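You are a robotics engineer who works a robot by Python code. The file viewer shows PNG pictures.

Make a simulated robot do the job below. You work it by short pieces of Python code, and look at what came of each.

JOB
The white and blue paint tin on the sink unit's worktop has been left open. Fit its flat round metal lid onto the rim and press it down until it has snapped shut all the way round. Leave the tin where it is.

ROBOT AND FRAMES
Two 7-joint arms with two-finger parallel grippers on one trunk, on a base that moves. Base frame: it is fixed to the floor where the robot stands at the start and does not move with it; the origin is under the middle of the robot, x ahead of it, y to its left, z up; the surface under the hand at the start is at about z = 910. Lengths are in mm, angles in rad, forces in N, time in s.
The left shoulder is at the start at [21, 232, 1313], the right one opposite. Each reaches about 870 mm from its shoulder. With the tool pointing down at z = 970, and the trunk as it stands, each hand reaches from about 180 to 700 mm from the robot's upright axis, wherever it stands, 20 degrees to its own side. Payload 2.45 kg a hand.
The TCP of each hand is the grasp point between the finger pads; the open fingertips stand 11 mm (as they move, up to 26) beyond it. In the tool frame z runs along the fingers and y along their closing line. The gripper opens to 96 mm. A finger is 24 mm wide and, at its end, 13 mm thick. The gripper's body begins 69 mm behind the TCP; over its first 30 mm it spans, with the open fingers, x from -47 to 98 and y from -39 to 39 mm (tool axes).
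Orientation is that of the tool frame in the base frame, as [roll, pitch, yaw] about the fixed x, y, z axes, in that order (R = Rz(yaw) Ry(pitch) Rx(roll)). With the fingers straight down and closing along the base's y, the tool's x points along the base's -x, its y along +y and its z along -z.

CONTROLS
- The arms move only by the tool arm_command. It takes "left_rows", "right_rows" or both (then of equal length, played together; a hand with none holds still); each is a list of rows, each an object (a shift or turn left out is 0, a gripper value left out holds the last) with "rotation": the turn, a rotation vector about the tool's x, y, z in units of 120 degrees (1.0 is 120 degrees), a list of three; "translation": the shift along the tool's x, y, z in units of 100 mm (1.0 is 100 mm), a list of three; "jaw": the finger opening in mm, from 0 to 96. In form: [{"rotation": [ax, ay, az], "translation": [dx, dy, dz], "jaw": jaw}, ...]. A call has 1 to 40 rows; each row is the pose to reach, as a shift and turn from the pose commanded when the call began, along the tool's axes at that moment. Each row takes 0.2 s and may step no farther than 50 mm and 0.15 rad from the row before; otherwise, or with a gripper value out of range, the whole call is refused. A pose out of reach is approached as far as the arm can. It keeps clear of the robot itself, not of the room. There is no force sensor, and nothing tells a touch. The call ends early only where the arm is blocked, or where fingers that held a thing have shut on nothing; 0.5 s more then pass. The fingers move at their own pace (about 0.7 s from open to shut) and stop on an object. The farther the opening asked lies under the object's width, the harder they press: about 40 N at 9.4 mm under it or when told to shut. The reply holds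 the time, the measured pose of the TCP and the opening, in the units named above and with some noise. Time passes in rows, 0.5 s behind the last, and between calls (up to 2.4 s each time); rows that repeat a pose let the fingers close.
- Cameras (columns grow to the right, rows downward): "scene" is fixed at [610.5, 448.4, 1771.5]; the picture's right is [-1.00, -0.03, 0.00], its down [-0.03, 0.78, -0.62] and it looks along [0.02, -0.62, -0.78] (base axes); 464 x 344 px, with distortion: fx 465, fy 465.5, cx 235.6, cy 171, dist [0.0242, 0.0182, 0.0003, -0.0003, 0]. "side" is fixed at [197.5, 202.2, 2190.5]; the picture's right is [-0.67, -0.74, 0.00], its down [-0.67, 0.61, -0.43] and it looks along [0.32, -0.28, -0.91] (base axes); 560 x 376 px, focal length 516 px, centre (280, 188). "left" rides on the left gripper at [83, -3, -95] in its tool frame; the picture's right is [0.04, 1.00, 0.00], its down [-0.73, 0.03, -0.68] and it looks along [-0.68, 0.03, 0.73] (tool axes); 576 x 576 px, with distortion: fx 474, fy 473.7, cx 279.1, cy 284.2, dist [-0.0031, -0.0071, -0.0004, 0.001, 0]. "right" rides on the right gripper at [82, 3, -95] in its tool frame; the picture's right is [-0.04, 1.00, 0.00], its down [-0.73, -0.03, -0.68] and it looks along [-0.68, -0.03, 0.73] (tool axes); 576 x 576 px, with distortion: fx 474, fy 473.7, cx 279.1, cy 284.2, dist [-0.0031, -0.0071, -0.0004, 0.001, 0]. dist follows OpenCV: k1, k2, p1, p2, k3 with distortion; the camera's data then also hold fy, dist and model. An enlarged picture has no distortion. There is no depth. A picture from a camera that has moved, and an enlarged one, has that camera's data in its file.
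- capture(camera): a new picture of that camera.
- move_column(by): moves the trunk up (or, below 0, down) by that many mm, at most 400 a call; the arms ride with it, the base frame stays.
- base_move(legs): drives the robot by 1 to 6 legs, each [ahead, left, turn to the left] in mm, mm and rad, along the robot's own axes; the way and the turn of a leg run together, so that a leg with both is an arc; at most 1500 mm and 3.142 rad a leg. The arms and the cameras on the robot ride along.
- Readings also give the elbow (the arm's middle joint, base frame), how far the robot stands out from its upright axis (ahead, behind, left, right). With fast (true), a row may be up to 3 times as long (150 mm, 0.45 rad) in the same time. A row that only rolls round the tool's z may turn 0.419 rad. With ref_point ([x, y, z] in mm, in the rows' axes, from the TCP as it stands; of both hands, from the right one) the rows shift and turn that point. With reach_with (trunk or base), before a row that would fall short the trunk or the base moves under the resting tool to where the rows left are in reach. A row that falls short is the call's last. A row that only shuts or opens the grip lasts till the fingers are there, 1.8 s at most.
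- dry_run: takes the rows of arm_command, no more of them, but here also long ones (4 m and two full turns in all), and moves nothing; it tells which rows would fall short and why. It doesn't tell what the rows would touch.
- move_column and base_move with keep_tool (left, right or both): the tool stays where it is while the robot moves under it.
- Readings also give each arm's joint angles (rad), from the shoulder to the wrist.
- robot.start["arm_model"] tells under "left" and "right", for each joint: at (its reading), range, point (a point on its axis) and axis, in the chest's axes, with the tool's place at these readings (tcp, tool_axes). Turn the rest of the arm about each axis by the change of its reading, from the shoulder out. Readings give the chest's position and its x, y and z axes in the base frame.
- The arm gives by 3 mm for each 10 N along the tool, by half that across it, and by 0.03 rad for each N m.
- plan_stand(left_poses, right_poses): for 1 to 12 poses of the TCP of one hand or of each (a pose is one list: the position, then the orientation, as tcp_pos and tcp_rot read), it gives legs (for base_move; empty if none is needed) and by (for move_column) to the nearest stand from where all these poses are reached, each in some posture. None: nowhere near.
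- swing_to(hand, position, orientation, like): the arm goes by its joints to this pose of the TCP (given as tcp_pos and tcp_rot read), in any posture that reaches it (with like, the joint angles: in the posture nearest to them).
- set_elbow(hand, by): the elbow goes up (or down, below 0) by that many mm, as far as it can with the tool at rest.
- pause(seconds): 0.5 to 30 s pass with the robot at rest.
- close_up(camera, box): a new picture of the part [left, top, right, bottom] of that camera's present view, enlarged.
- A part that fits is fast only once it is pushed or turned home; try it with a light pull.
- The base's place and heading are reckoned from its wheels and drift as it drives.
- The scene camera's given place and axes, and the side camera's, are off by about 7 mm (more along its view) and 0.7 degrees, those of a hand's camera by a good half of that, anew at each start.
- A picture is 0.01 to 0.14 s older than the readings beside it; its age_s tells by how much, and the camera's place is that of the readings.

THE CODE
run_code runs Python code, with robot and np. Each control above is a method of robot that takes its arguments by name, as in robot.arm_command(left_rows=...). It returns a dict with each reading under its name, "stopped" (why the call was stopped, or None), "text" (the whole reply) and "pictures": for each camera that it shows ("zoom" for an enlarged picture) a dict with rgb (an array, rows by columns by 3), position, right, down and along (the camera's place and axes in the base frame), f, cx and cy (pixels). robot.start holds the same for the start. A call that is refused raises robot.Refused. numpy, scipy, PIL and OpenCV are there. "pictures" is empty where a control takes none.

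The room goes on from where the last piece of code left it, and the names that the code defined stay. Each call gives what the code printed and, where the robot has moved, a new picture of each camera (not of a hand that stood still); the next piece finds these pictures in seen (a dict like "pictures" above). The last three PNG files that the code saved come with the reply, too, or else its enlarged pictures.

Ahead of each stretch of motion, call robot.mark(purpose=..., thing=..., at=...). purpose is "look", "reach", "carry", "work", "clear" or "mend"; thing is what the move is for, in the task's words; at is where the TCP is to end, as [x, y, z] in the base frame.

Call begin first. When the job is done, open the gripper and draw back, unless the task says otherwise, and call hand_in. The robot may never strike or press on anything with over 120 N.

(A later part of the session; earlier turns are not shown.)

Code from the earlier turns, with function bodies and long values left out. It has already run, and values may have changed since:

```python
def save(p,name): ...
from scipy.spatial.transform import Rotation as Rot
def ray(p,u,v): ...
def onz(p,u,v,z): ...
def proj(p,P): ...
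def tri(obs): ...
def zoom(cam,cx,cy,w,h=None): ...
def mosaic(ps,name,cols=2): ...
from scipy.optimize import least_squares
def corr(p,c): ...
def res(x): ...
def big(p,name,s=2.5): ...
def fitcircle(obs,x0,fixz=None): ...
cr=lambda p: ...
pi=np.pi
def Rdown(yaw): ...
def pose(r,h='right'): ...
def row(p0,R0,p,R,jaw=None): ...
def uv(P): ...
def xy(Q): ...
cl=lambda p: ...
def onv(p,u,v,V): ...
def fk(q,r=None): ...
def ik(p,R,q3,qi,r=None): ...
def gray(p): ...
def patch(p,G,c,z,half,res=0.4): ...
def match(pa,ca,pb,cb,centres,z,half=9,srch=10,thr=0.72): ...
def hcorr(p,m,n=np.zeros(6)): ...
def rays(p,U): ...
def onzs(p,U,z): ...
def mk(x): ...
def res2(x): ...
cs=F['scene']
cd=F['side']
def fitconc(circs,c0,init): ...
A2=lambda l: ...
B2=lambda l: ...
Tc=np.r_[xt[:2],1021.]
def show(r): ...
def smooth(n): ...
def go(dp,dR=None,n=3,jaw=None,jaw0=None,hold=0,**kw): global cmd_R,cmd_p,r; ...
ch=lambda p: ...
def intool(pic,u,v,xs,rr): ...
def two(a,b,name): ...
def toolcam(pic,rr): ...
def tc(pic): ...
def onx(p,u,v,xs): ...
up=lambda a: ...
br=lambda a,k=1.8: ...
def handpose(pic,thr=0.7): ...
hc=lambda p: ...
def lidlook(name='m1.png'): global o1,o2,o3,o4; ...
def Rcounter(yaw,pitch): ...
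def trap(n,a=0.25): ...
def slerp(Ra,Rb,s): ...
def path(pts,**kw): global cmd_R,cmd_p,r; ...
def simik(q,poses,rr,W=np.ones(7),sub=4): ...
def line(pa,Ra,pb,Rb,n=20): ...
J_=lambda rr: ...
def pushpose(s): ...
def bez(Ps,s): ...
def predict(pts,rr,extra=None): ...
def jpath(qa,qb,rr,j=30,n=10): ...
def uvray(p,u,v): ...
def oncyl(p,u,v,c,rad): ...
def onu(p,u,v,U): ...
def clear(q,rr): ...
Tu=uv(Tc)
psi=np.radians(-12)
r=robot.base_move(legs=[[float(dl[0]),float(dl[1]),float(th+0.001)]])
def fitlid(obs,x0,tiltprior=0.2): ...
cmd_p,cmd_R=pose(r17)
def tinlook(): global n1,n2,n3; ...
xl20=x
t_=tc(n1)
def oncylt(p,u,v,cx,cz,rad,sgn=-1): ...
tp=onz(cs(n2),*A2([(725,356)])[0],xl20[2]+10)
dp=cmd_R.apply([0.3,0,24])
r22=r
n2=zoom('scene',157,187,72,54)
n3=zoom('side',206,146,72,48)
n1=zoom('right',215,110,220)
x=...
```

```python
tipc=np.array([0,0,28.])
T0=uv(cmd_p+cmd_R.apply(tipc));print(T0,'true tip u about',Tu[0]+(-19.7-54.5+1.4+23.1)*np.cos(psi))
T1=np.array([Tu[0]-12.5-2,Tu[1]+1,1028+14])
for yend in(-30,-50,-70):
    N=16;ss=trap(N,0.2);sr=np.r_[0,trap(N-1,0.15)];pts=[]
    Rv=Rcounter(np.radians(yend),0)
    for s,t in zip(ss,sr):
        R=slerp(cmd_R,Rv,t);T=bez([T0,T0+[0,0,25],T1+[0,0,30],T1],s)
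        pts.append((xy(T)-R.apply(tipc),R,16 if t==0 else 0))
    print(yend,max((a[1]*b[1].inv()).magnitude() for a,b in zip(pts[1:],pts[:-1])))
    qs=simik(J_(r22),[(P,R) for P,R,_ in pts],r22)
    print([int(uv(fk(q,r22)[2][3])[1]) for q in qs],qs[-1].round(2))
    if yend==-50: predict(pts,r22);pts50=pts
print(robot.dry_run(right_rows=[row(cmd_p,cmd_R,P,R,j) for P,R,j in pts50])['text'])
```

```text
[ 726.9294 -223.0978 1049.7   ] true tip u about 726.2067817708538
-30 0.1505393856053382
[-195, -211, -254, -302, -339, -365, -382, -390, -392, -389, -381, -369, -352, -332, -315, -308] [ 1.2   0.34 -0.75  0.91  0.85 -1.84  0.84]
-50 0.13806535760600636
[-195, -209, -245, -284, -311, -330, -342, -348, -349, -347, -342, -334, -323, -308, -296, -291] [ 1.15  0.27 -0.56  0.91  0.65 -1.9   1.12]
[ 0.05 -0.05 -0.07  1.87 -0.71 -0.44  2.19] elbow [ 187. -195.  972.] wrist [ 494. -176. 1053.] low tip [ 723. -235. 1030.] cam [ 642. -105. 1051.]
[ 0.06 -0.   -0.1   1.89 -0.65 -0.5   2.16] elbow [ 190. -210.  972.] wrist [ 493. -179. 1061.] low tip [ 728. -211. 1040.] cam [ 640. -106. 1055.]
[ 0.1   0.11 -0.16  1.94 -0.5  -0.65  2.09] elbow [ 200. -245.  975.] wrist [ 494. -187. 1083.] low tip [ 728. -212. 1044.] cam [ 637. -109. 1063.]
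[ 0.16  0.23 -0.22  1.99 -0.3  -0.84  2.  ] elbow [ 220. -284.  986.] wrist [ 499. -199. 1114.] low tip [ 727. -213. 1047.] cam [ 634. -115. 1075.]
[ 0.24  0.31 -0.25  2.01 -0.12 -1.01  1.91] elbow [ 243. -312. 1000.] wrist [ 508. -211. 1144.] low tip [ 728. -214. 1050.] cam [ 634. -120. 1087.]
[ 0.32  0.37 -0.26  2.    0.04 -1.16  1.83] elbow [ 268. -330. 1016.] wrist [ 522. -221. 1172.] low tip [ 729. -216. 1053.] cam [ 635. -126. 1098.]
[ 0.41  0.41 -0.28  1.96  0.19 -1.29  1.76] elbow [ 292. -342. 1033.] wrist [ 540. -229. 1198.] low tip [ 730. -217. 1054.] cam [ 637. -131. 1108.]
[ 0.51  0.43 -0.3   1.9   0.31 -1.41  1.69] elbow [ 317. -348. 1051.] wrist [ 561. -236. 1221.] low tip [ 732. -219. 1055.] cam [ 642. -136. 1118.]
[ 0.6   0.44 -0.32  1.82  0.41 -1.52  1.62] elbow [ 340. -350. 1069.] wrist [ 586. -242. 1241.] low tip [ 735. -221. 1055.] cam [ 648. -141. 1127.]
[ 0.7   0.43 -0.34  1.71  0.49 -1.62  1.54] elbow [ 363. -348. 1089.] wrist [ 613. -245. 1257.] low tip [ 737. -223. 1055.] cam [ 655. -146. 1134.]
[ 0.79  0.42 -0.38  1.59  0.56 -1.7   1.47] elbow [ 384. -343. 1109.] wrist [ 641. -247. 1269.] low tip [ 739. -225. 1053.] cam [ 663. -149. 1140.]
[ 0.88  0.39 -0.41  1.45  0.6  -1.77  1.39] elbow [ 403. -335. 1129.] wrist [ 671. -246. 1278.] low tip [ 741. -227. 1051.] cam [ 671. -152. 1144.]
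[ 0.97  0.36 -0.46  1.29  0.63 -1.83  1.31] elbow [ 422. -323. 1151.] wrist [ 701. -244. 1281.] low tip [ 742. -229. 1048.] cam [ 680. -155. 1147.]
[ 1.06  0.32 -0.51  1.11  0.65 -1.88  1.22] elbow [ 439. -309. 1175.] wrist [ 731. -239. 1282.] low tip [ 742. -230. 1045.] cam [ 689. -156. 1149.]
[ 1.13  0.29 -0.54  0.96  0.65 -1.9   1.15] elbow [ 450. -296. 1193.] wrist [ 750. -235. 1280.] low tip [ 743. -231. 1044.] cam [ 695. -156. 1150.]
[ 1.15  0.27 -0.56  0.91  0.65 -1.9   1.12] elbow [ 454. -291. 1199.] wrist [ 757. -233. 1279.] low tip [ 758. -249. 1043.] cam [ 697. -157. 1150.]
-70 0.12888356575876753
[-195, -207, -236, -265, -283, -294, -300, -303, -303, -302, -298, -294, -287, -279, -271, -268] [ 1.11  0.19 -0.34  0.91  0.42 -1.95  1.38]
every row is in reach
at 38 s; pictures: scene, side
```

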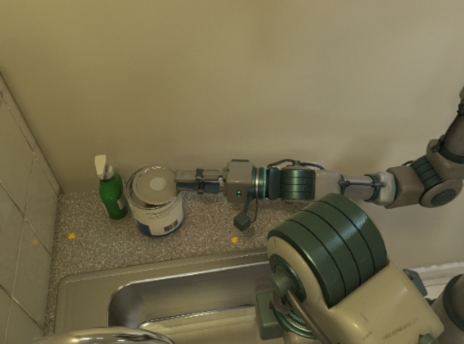

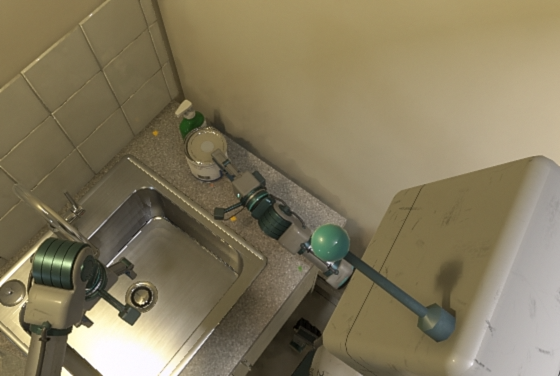

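```python
def mkturn(yend,N=17,t0=0.35):
    ss=trap(N,0.2);sr=np.r_[0,trap(N-1,0.15)];pts=[]
    tt=np.linspace(0,1,200)
    def Rt(t):
        w=np.clip((t-t0)/(1-t0),0,1)**1.6
        return Rot.from_euler('z',psi)*Rcounter(np.radians(-90+(yend+12+90)*w),pi/2*(1-t))
    Rs=[Rt(t) for t in tt];L=np.r_[0,np.cumsum([(a*b.inv()).magnitude() for a,b in zip(Rs[1:],Rs[:-1])])]
    for s,t in zip(ss,sr):
        R=Rt(np.interp(t,L/L[-1],tt));T=bez([T0,T0+[0,0,25],T1+[0,0,30],T1],s)
        pts.append((xy(T)-R.apply(tipc),R,16 if t==0 else 0))
    return pts
for yend in(-40,-55,-70):
    pts=mkturn(yend);qs=simik(J_(r22),[(P,R) for P,R,_ in pts],r22)
    print(yend,round(max((a[1]*b[1].inv()).magnitude() for a,b in zip(pts[1:],pts[:-1])),3),[int(uv(fk(q,r22)[2][3])[1]) for q in qs],qs[-1].round(2),round(min(q[5] for q in qs),2))
pts=mkturn(-55,15);print(max((a[1]*b[1].inv()).magnitude() for a,b in zip(pts[1:],pts[:-1])));predict(pts,r22)
print(robot.dry_run(right_rows=[row(cmd_p,cmd_R,P,R,j) for P,R,j in pts])['text'])
```

```text
-40 0.152 [-195, -204, -222, -236, -238, -235, -238, -243, -249, -254, -259, -262, -265, -265, -265, -263, -262] [ 1.1   0.17 -0.3   0.91  0.37 -1.96  0.83] -1.97
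-55 0.138 [-195, -203, -220, -234, -237, -236, -235, -238, -242, -246, -249, -252, -254, -255, -255, -254, -254] [ 1.09  0.14 -0.22  0.91  0.29 -1.97  1.06] -1.98
-70 0.127 [-195, -202, -219, -233, -237, -236, -234, -234, -236, -238, -240, -242, -244, -245, -245, -245, -245] [ 1.09  0.1  -0.15  0.91  0.2  -1.98  1.28] -1.98
0.15854443415316438
[ 0.05 -0.05 -0.07  1.87 -0.71 -0.44  2.19] elbow [ 187. -195.  972.] wrist [ 494. -176. 1053.] low tip [ 723. -235. 1030.] cam [ 642. -105. 1051.]
[ 0.07 -0.01 -0.1   1.89 -0.65 -0.52  2.16] elbow [ 191. -206.  972.] wrist [ 494. -176. 1065.] low tip [ 723. -235. 1041.] cam [ 642. -105. 1058.]
[ 0.12  0.05 -0.15  1.95 -0.51 -0.73  2.09] elbow [ 207. -226.  975.] wrist [ 498. -177. 1095.] low tip [ 723. -235. 1045.] cam [ 644. -105. 1074.]
[ 0.2   0.09 -0.17  1.99 -0.36 -0.99  2.  ] elbow [ 235. -238.  983.] wrist [ 508. -179. 1135.] low tip [ 723. -235. 1050.] cam [ 650. -107. 1095.]
[ 0.3   0.09 -0.16  1.98 -0.25 -1.23  1.93] elbow [ 268. -238.  994.] wrist [ 525. -183. 1173.] low tip [ 725. -235. 1053.] cam [ 660. -109. 1113.]
[ 0.41  0.08 -0.14  1.94 -0.17 -1.44  1.87] elbow [ 301. -237. 1010.] wrist [ 548. -188. 1206.] low tip [ 732. -212. 1056.] cam [ 672. -112. 1128.]
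[ 0.52  0.09 -0.13  1.86 -0.1  -1.6   1.79] elbow [ 333. -239. 1029.] wrist [ 573. -194. 1233.] low tip [ 734. -214. 1057.] cam [ 681. -114. 1137.]
[ 0.61  0.1  -0.13  1.77 -0.03 -1.73  1.71] elbow [ 359. -243. 1050.] wrist [ 601. -200. 1253.] low tip [ 736. -216. 1058.] cam [ 689. -117. 1142.]
[ 0.71  0.11 -0.14  1.65  0.03 -1.82  1.62] elbow [ 382. -248. 1072.] wrist [ 629. -206. 1268.] low tip [ 738. -218. 1057.] cam [ 695. -120. 1145.]
[ 0.79  0.12 -0.15  1.52  0.09 -1.89  1.53] elbow [ 401. -252. 1093.] wrist [ 657. -212. 1278.] low tip [ 740. -220. 1056.] cam [ 699. -124. 1146.]
[ 0.87  0.13 -0.16  1.39  0.15 -1.94  1.42] elbow [ 417. -255. 1114.] wrist [ 684. -218. 1283.] low tip [ 741. -222. 1053.] cam [ 702. -130. 1147.]
[ 0.94  0.14 -0.18  1.24  0.2  -1.96  1.31] elbow [ 431. -257. 1136.] wrist [ 710. -224. 1284.] low tip [ 743. -225. 1050.] cam [ 704. -136. 1147.]
[ 1.02  0.14 -0.21  1.08  0.25 -1.98  1.19] elbow [ 443. -257. 1158.] wrist [ 735. -229. 1283.] low tip [ 743. -227. 1046.] cam [ 704. -143. 1148.]
[ 1.07  0.14 -0.22  0.96  0.28 -1.97  1.09] elbow [ 451. -255. 1176.] wrist [ 751. -232. 1280.] low tip [ 743. -229. 1044.] cam [ 704. -149. 1150.]
[ 1.09  0.14 -0.23  0.91  0.29 -1.97  1.06] elbow [ 454. -255. 1182.] wrist [ 757. -233. 1279.] low tip [ 757. -249. 1043.] cam [ 704. -151. 1150.]
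every row is in reach
at 38 s; pictures: scene, side
```

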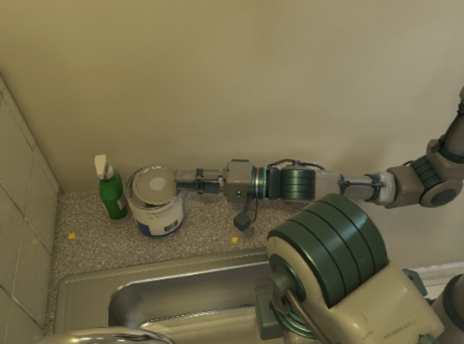

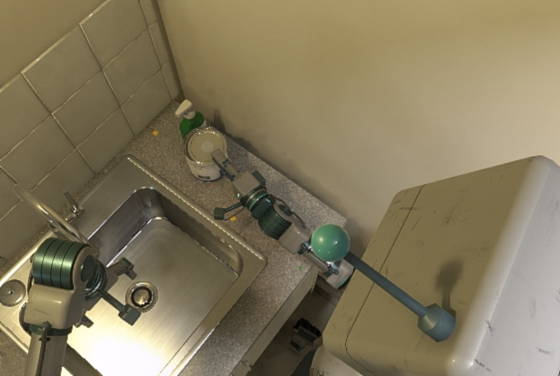

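```python
pts=mkturn(-55,16)
if max((a[1]*b[1].inv()).magnitude() for a,b in zip(pts[1:],pts[:-1]))>0.149: pts=mkturn(-55,17)
robot.mark(purpose='reach',thing='flat round metal lid',at=[float(a) for a in pts[-1][0]-[0,0,14]])
path(pts);r23=r
def toplook():
    global n1,n2,n3
    n2=zoom('scene',157,187,72,54);n3=zoom('side',206,146,72,48);two(n2,n3,'m2.png')
    n1=zoom('right',279,220,440);big(n1,'n1.png',2)
toplook()
```

```text
t 42.5 stopped None tcp [791.1, -97.1, 1068.4] [3.141, 0.007, 2.357] gap 0.1 q [1.08, 0.129, -0.202, 0.937, 0.257, -1.981, 1.047] elbow uv [ 454. -251. 1178.] chest [122.4, 41.7, 1313.1]
   cmd [ 788.9028  -96.7429 1070.    ] err [ 2.1972 -0.3571 -1.6   ] [-0.0045 -0.0054  0.0017]
at 43 s; pictures: scene, right, side, m2.png, n1.png
```

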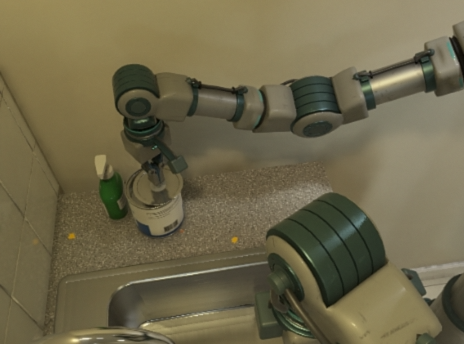

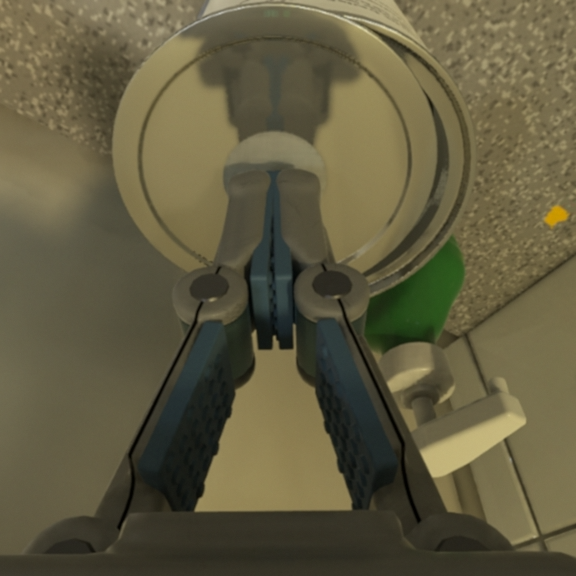

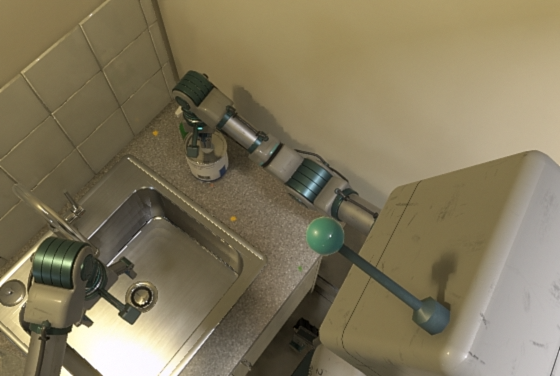

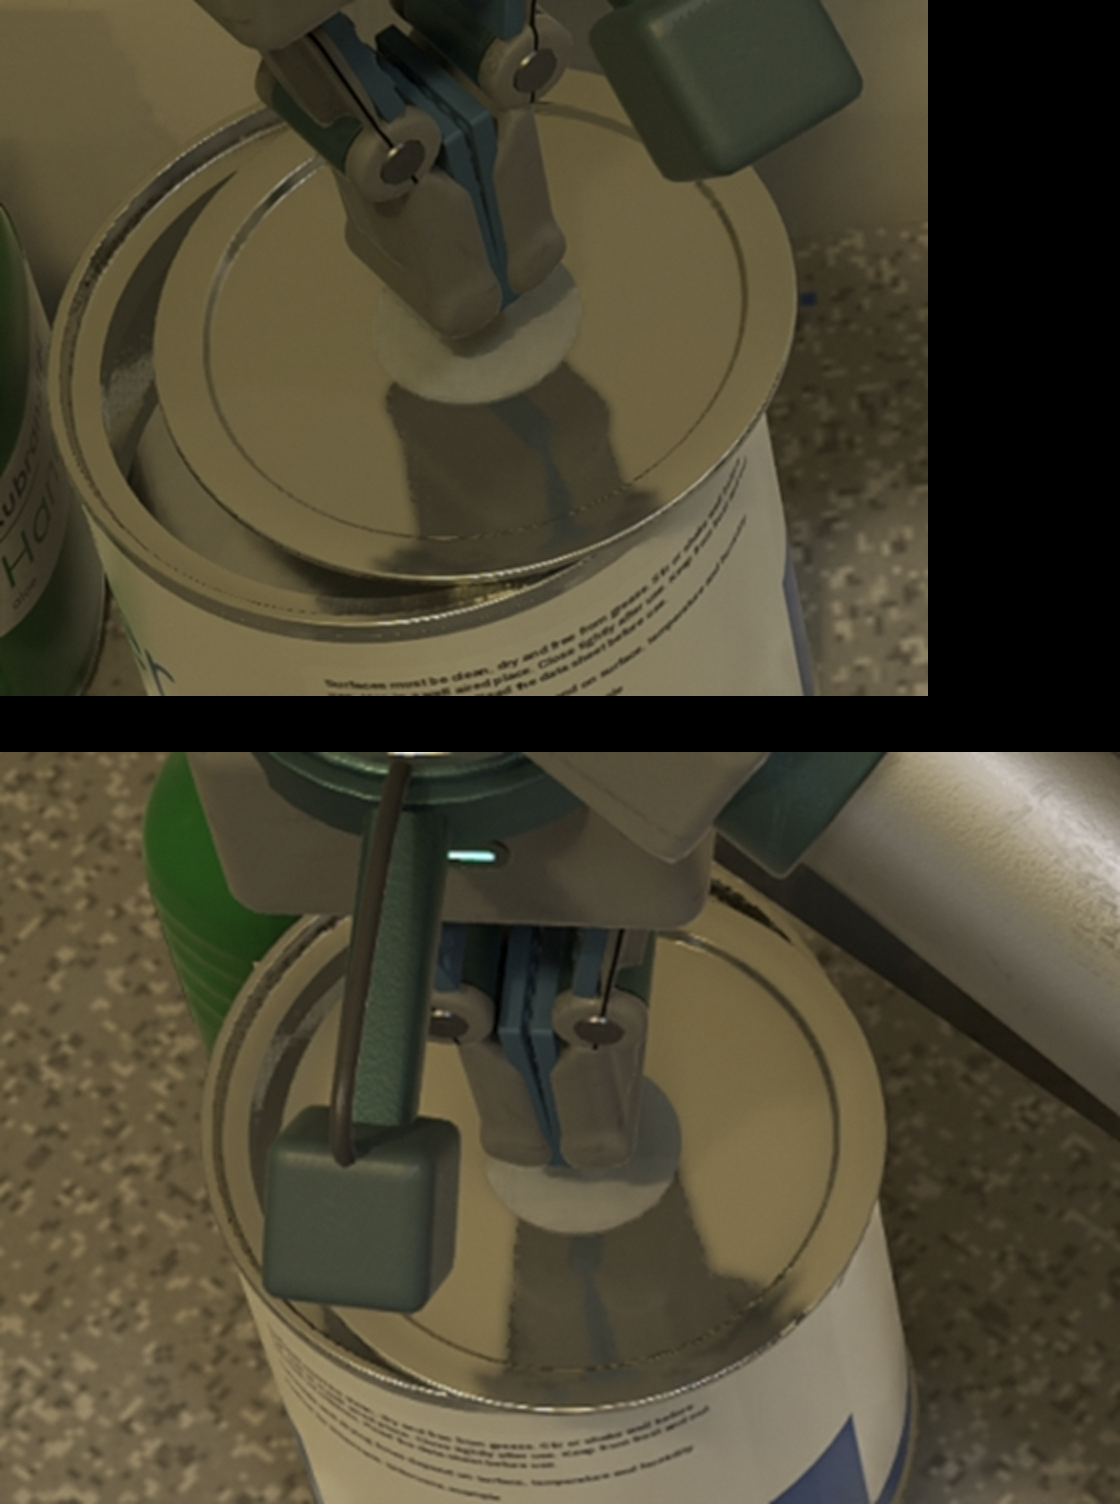

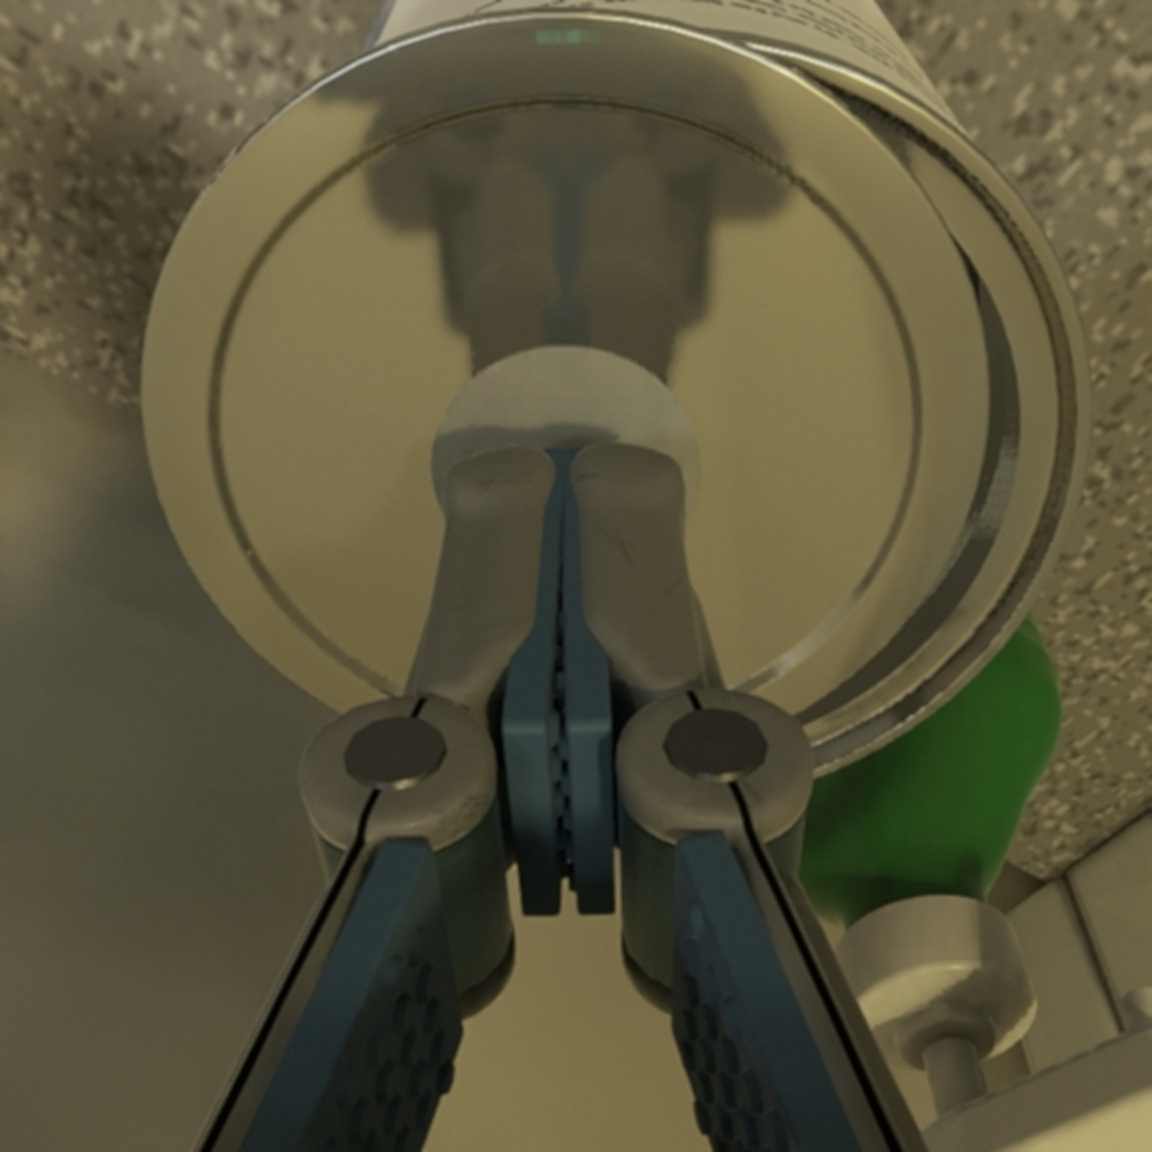

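```python
x=fitlid([(cs(n2),A2([(154,345),(460,578),(700,482),(250,518),(798,295)]),49.4,0),(cs(n2),A2([(202,338),(748,300),(465,538)]),42.05,0),(cs(n2),A2([(373,330),(582,312),(468,404)]),16.24,1.45),
(cd(n3),B2([(886,1135),(578,1410),(400,1366),(790,1335)]),49.4,0),(cd(n3),B2([(841,1135),(578,1369)]),42.05,0),(cd(n3),B2([(682,1140),(579,1233)]),16.24,1.45)],[790,-94,1028],0.003)
xl23=x
def handfit(circs,z0):
    """circles (points, radius, depth below the top) in the tool frame"""
    s=least_squares(lambda x:np.concatenate([np.linalg.norm(onzs(tc(n1),A2(U),x[2]+dz)[:,:2]-x[:2],axis=1)-rad for U,rad,dz in circs]),[0,0,z0]);return s.x,round(np.std(s.fun),3)
a=handfit([([(141,385),(989,385),(560,15),(260,657),(870,662)],49.45,0),([(208,415),(922,415),(563,97),(330,660),(800,668)],42.05,0)],40)
b=handfit([([(1091,400),(1000,172),(1030,612),(830,772),(800,52)],53.86,0)],43)
print('lid',a,'tin',b,'lid rel tin uv',uv(cmd_R.apply(a[0]-b[0])))
```

```text
lid uv [ 762.51 -232.47 1027.68] rel tin [-12.31   0.13   6.68] normal uv [-0.0006 -0.0004  1.    ] sd [0.105 0.15  0.285 0.003 0.003] rms 0.276
lid (array([-1.0215, -0.2508, 39.55  ]), np.float64(0.209)) tin (array([-8.7121, 10.0173, 44.2416]), np.float64(0.119)) lid rel tin uv [-12.8222   0.4103   4.6916]
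at 43 s; pictures: none, as the robot has not moved
```

```python
p_=cmd_p.copy()
pts=[(p_+[0,0,-z],cmd_R,None) for z in(4,10,14,15.6)]+[(p_+xy([12.6*s,-0.2*s,-15.6]),cmd_R,None) for s in trap(6,0.3)]
robot.mark(purpose='work',thing='flat round metal lid',at=[float(a) for a in pts[-1][0]])
path(pts);r24=r
toplook()
```

```text
t 44.8 stopped None tcp [802.2, -95.7, 1054.9] [-3.14, 0.004, 2.358] gap 0.1 q [1.119, 0.115, -0.209, 0.81, 0.248, -1.899, 1.028] elbow uv [ 460. -247. 1189.] chest [120.0, 41.5, 1313.4]
   cmd [ 801.3478  -94.7628 1054.4   ] err [ 0.8522 -0.9372  0.5   ] [-0.004  -0.0017  0.0027]
at 45 s; pictures: scene, right, side, m2.png, n1.png
```

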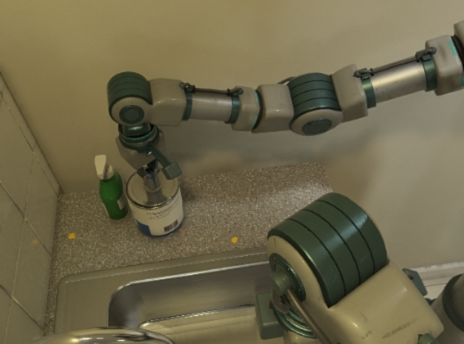

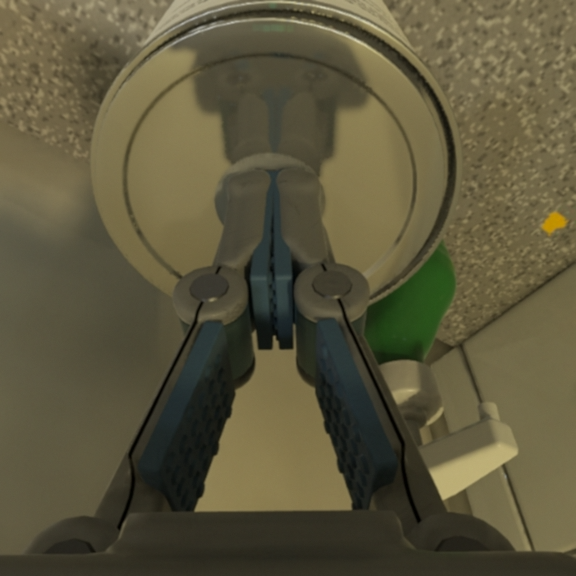

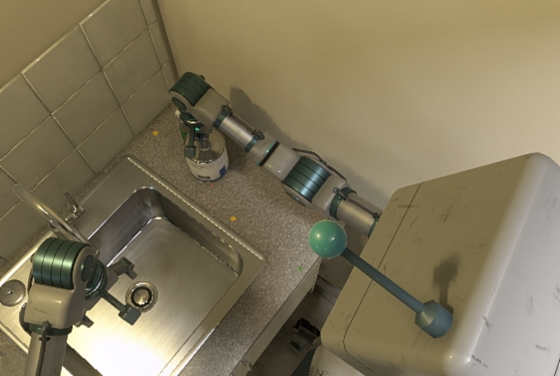

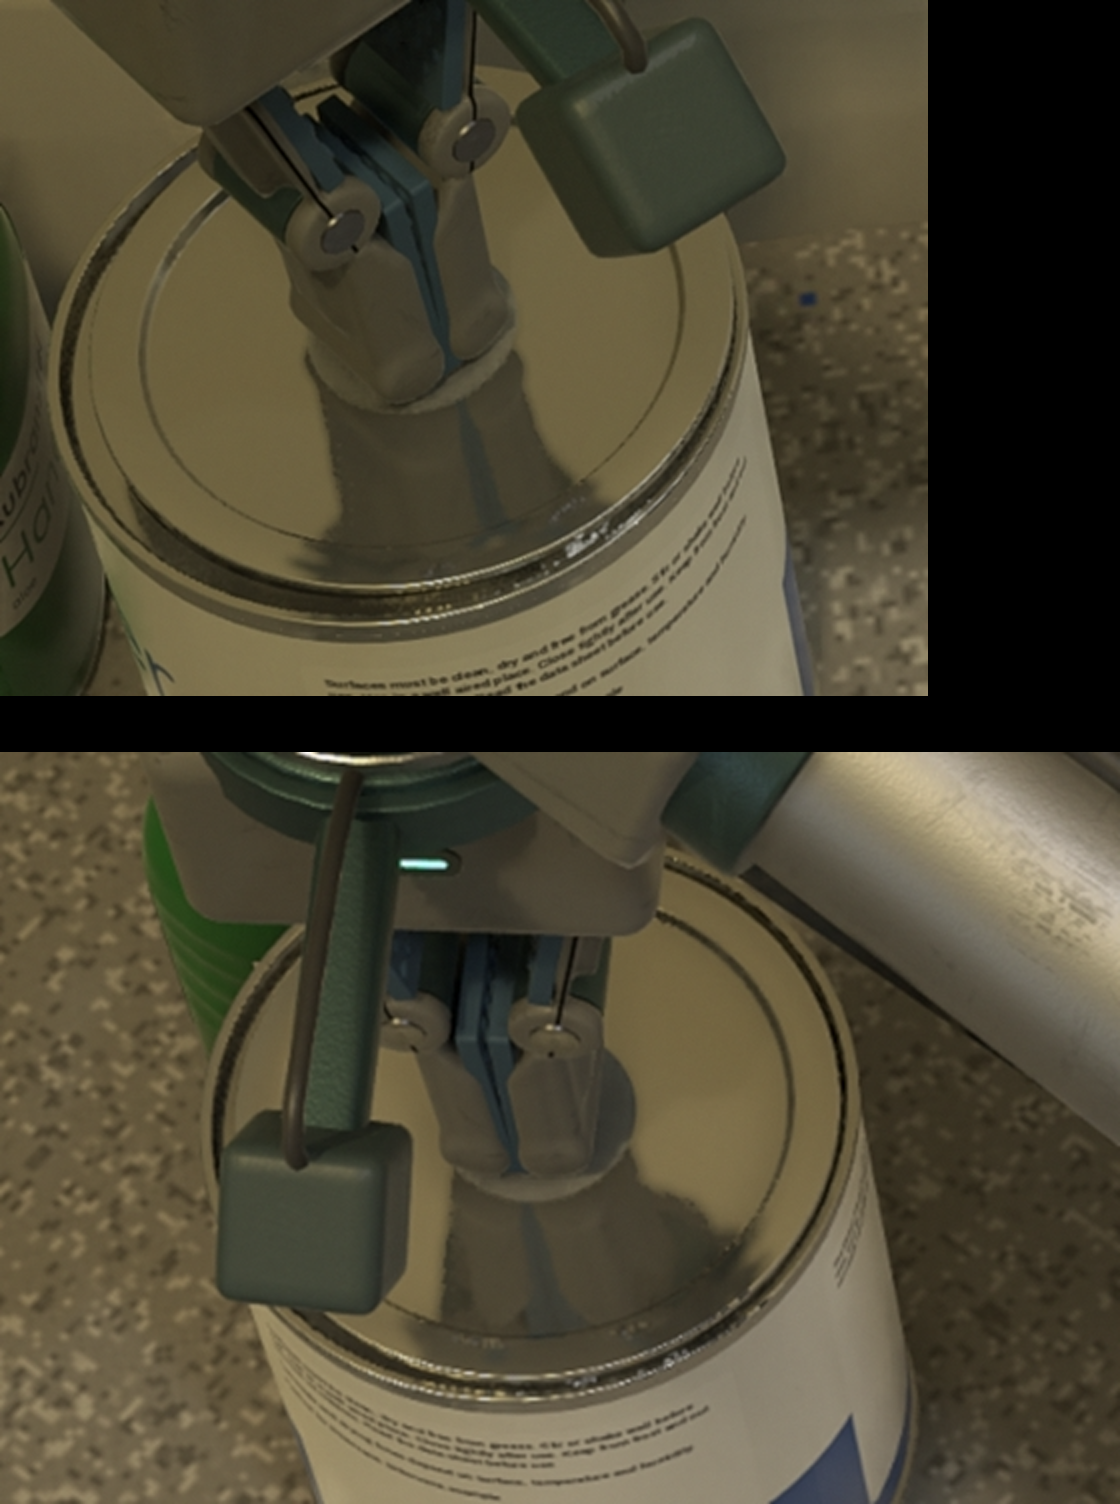

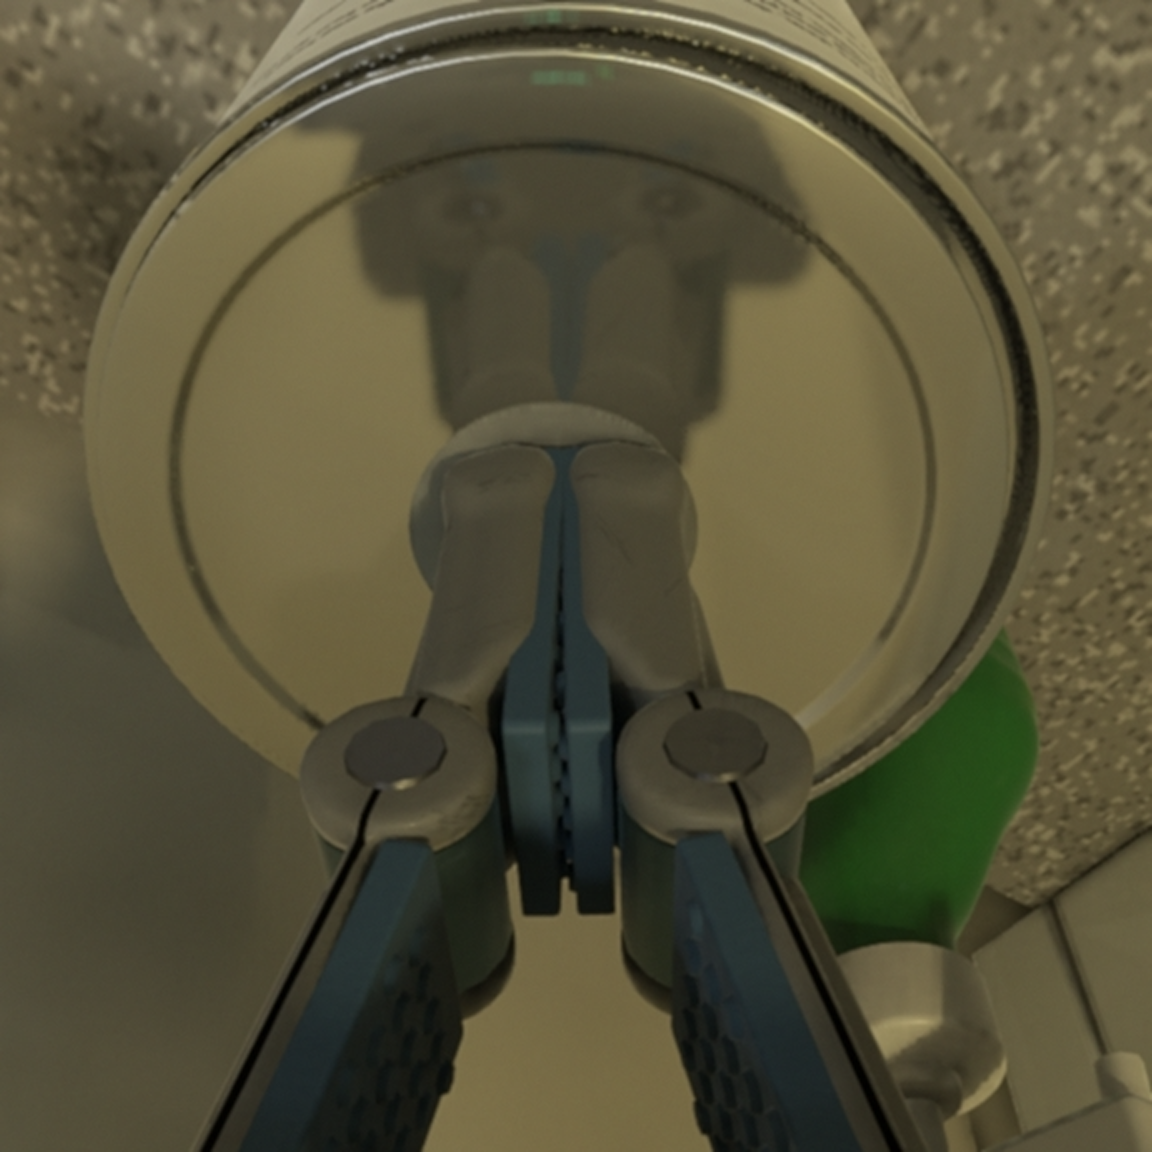

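```python
x=fitlid([(cs(n2),A2([(90,350),(400,587),(640,487),(190,530),(733,300)]),49.4,0),(cs(n2),A2([(138,345),(685,305),(400,547)]),42.05,0),(cs(n2),A2([(307,340),(517,320),(403,413)]),16.24,1.45),
(cd(n3),B2([(840,1100),(535,1378),(360,1335),(750,1300),(231,1110)]),49.4,0),(cd(n3),B2([(795,1100),(535,1336)]),42.05,0),(cd(n3),B2([(636,1108),(533,1200)]),16.24,1.45)],[800,-94,1028],0.003)
xl24=x
print('tin',fitcircle([(cs(n2),A2([(48,385),(360,626),(150,174),(180,575),(751,310),(690,470)])),(cd(n3),B2([(201,1125),(861,1100),(535,1400),(790,930),(250,975)]))],[803,-95,1024.8,54],1024.8),Tc)
LU=[([(1010,430),(560,50),(900,190),(200,193),(108,350),(930,675)],49.45,0),([(168,470),(937,470),(560,141),(290,710),(850,690)],42.05,0)]
TU=[([(1057,430),(960,183),(990,648),(830,790),(560,6),(170,180),(90,350)],53.86,0)]
a=handfit(LU,27);b=handfit(TU,30)
print('lid',a,'tin',b,'lid rel tin uv',uv(cmd_R.apply(a[0]-b[0])))
```

```text
lid uv [ 772.4  -232.35 1027.69] rel tin [-2.42  0.25  6.69] normal uv [-0.0044 -0.0018  1.    ] sd [0.106 0.133 0.266 0.003 0.003] rms 0.378
tin (array([ 803.0652,  -95.1721, 1024.8   ,   53.7787]), np.float64(0.40036800601367933)) [ 803.3575  -95.2225 1021.    ]
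lid (array([-0.7741, -1.3547, 26.3645]), np.float64(0.132)) tin (array([-2.5875,  0.0826, 29.4129]), np.float64(0.188)) lid rel tin uv [-2.2175  0.6611  3.0484]
at 45 s; pictures: none, as the robot has not moved
```

```python
p_=cmd_p.copy()
pts=[(p_+xy([2.3*s,-0.4*s,-0.5*s]),cmd_R,None) for s in (0.5,1)]
robot.mark(purpose='work',thing='flat round metal lid',at=[float(a) for a in pts[-1][0]])
path(pts);r25=r
toplook()
```

```text
t 45.7 stopped None tcp [804.8, -95.0, 1056.1] [3.141, 0.006, 2.358] gap 0.1 q [1.129, 0.113, -0.209, 0.787, 0.246, -1.887, 1.025] elbow uv [ 461. -246. 1196.] chest [119.9, 41.3, 1313.4]
   cmd [ 803.6823  -94.7594 1053.9   ] err [ 1.1177 -0.2406  2.2   ] [-0.0038 -0.0047  0.0027]
at 46 s; pictures: scene, side, m2.png, n1.png
```

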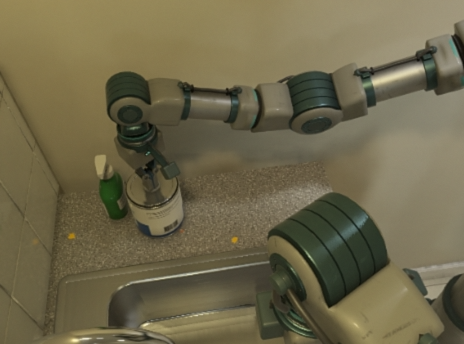

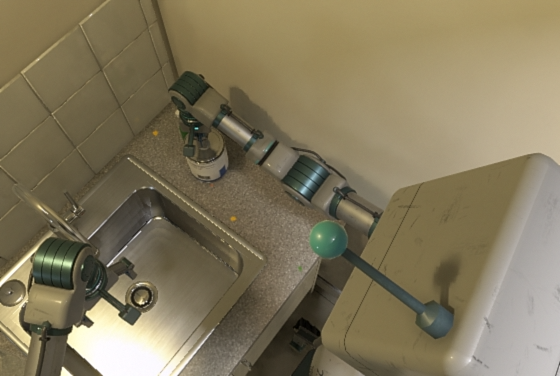

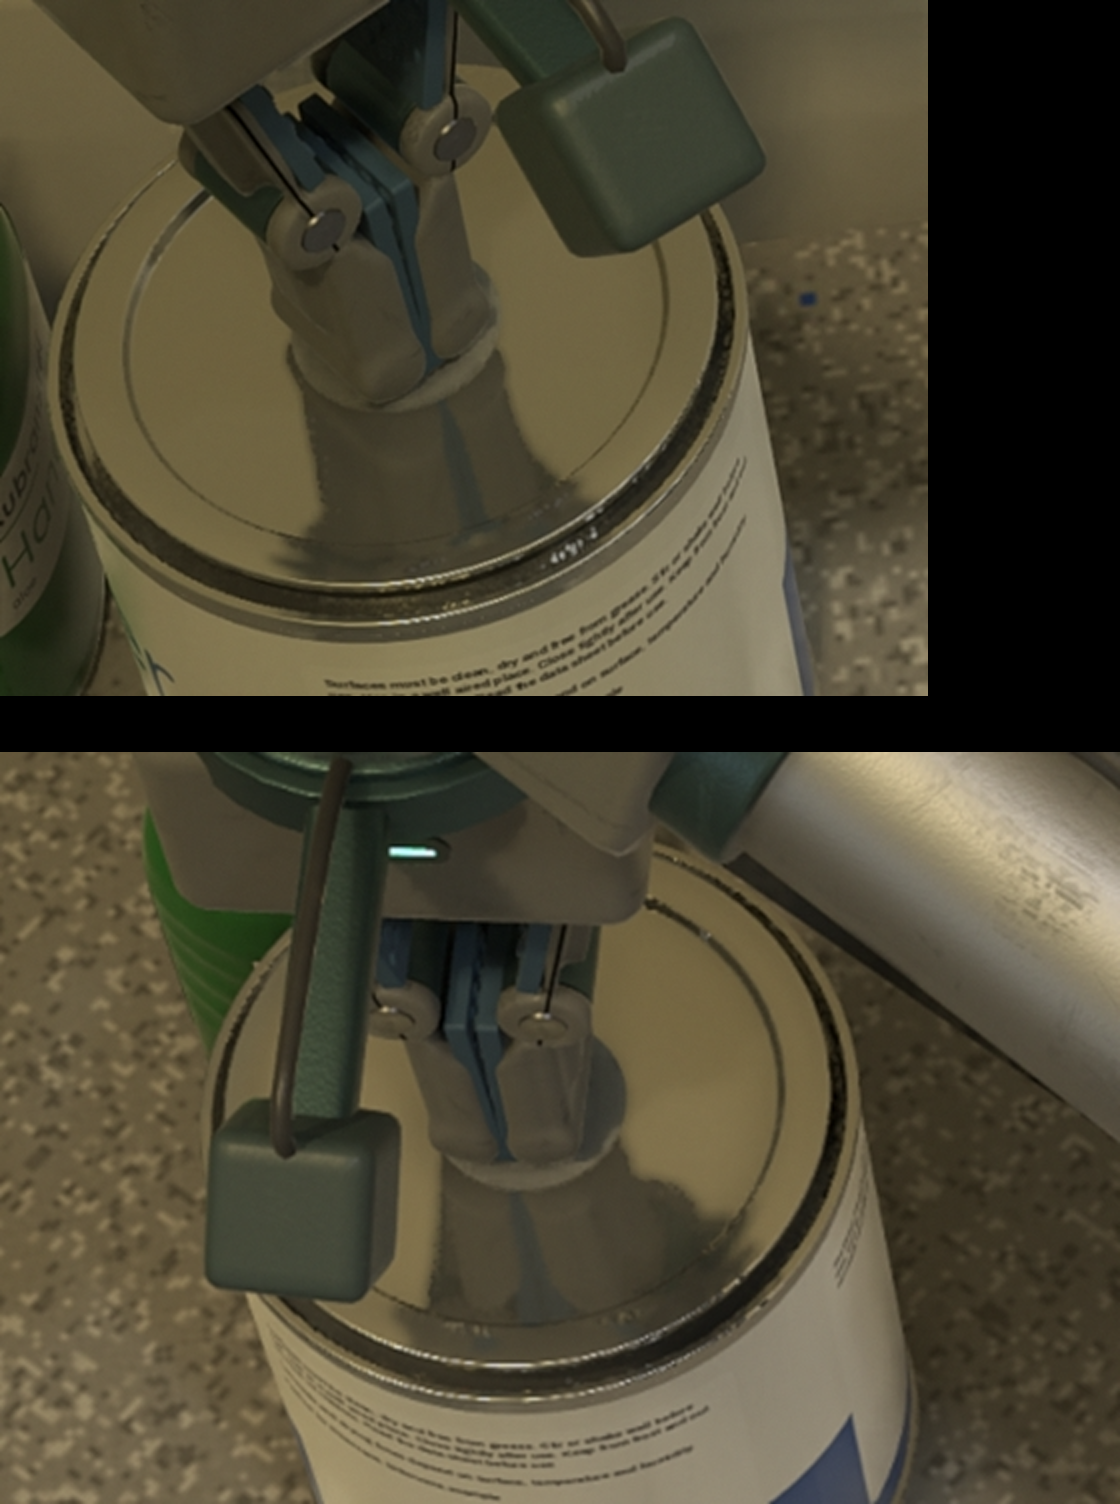

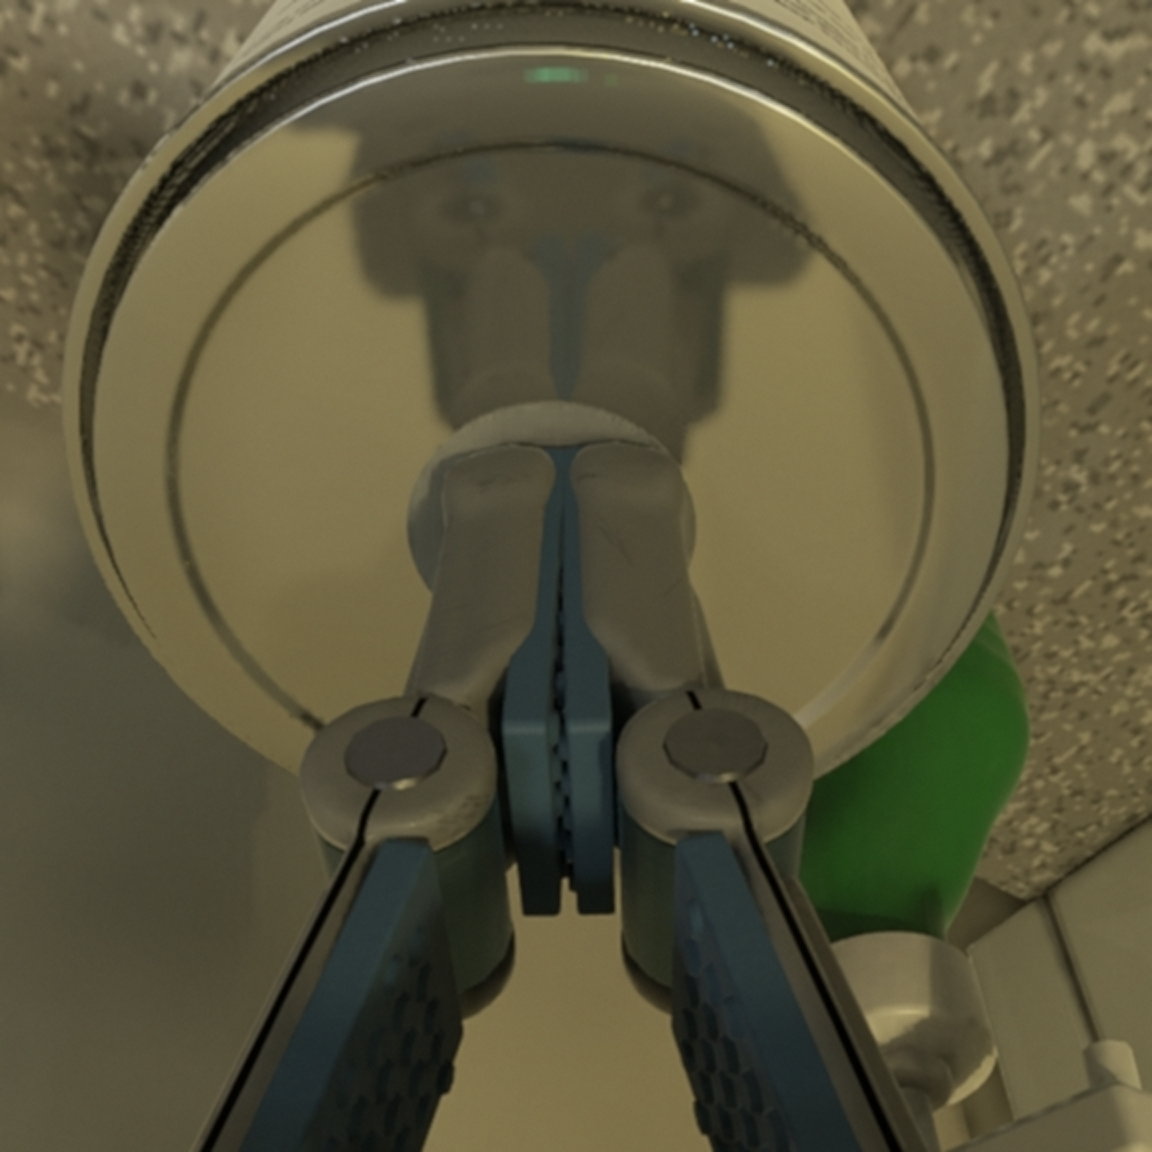

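```python
LU=[([(1008,430),(560,48),(898,190),(198,193),(93,430)],49.45,0),([(165,470),(935,470),(560,140),(288,710),(848,690)],42.05,0)]
TU=[([(1041,420),(955,175),(990,612),(62,410),(150,152),(130,625),(750,18),(330,24)],53.86,0)]
a=handfit(LU,27);b=handfit(TU,30);rel=uv(cmd_R.apply(a[0]-b[0]))
print('lid',a,'tin',b,'lid rel tin uv',rel)
before=(n1,n2,n3)
assert np.linalg.norm(rel[:2])<1.0
zc=1056.7;pc=cmd_p.copy()
pts=[(np.r_[pc[:2],pc[2]+s*(zc-14-pc[2])],cmd_R,None) for s in trap(5,0.3)]
robot.mark(purpose='work',thing='flat round metal lid',at=[float(a) for a in pts[-1][0]])
path(pts);r26=r
toplook()
```

```text
lid (array([-0.664 , -1.6093, 26.2683]), np.float64(0.159)) tin (array([-0.7323, -1.6524, 29.9413]), np.float64(0.144)) lid rel tin uv [-0.0039  0.0806  3.6729]
t 46.7 stopped None tcp [804.6, -95.0, 1055.7] [3.136, 0.011, 2.358] gap 0.1 q [1.134, 0.112, -0.209, 0.768, 0.244, -1.868, 1.021] elbow uv [ 462. -247. 1193.] chest [116.7, 42.5, 1312.9]
   cmd [ 803.6823  -94.7594 1042.7   ] err [ 0.9177 -0.2406 13.    ] [-0.0038 -0.0117  0.0027]
at 47 s; pictures: scene, side, m2.png, n1.png
```

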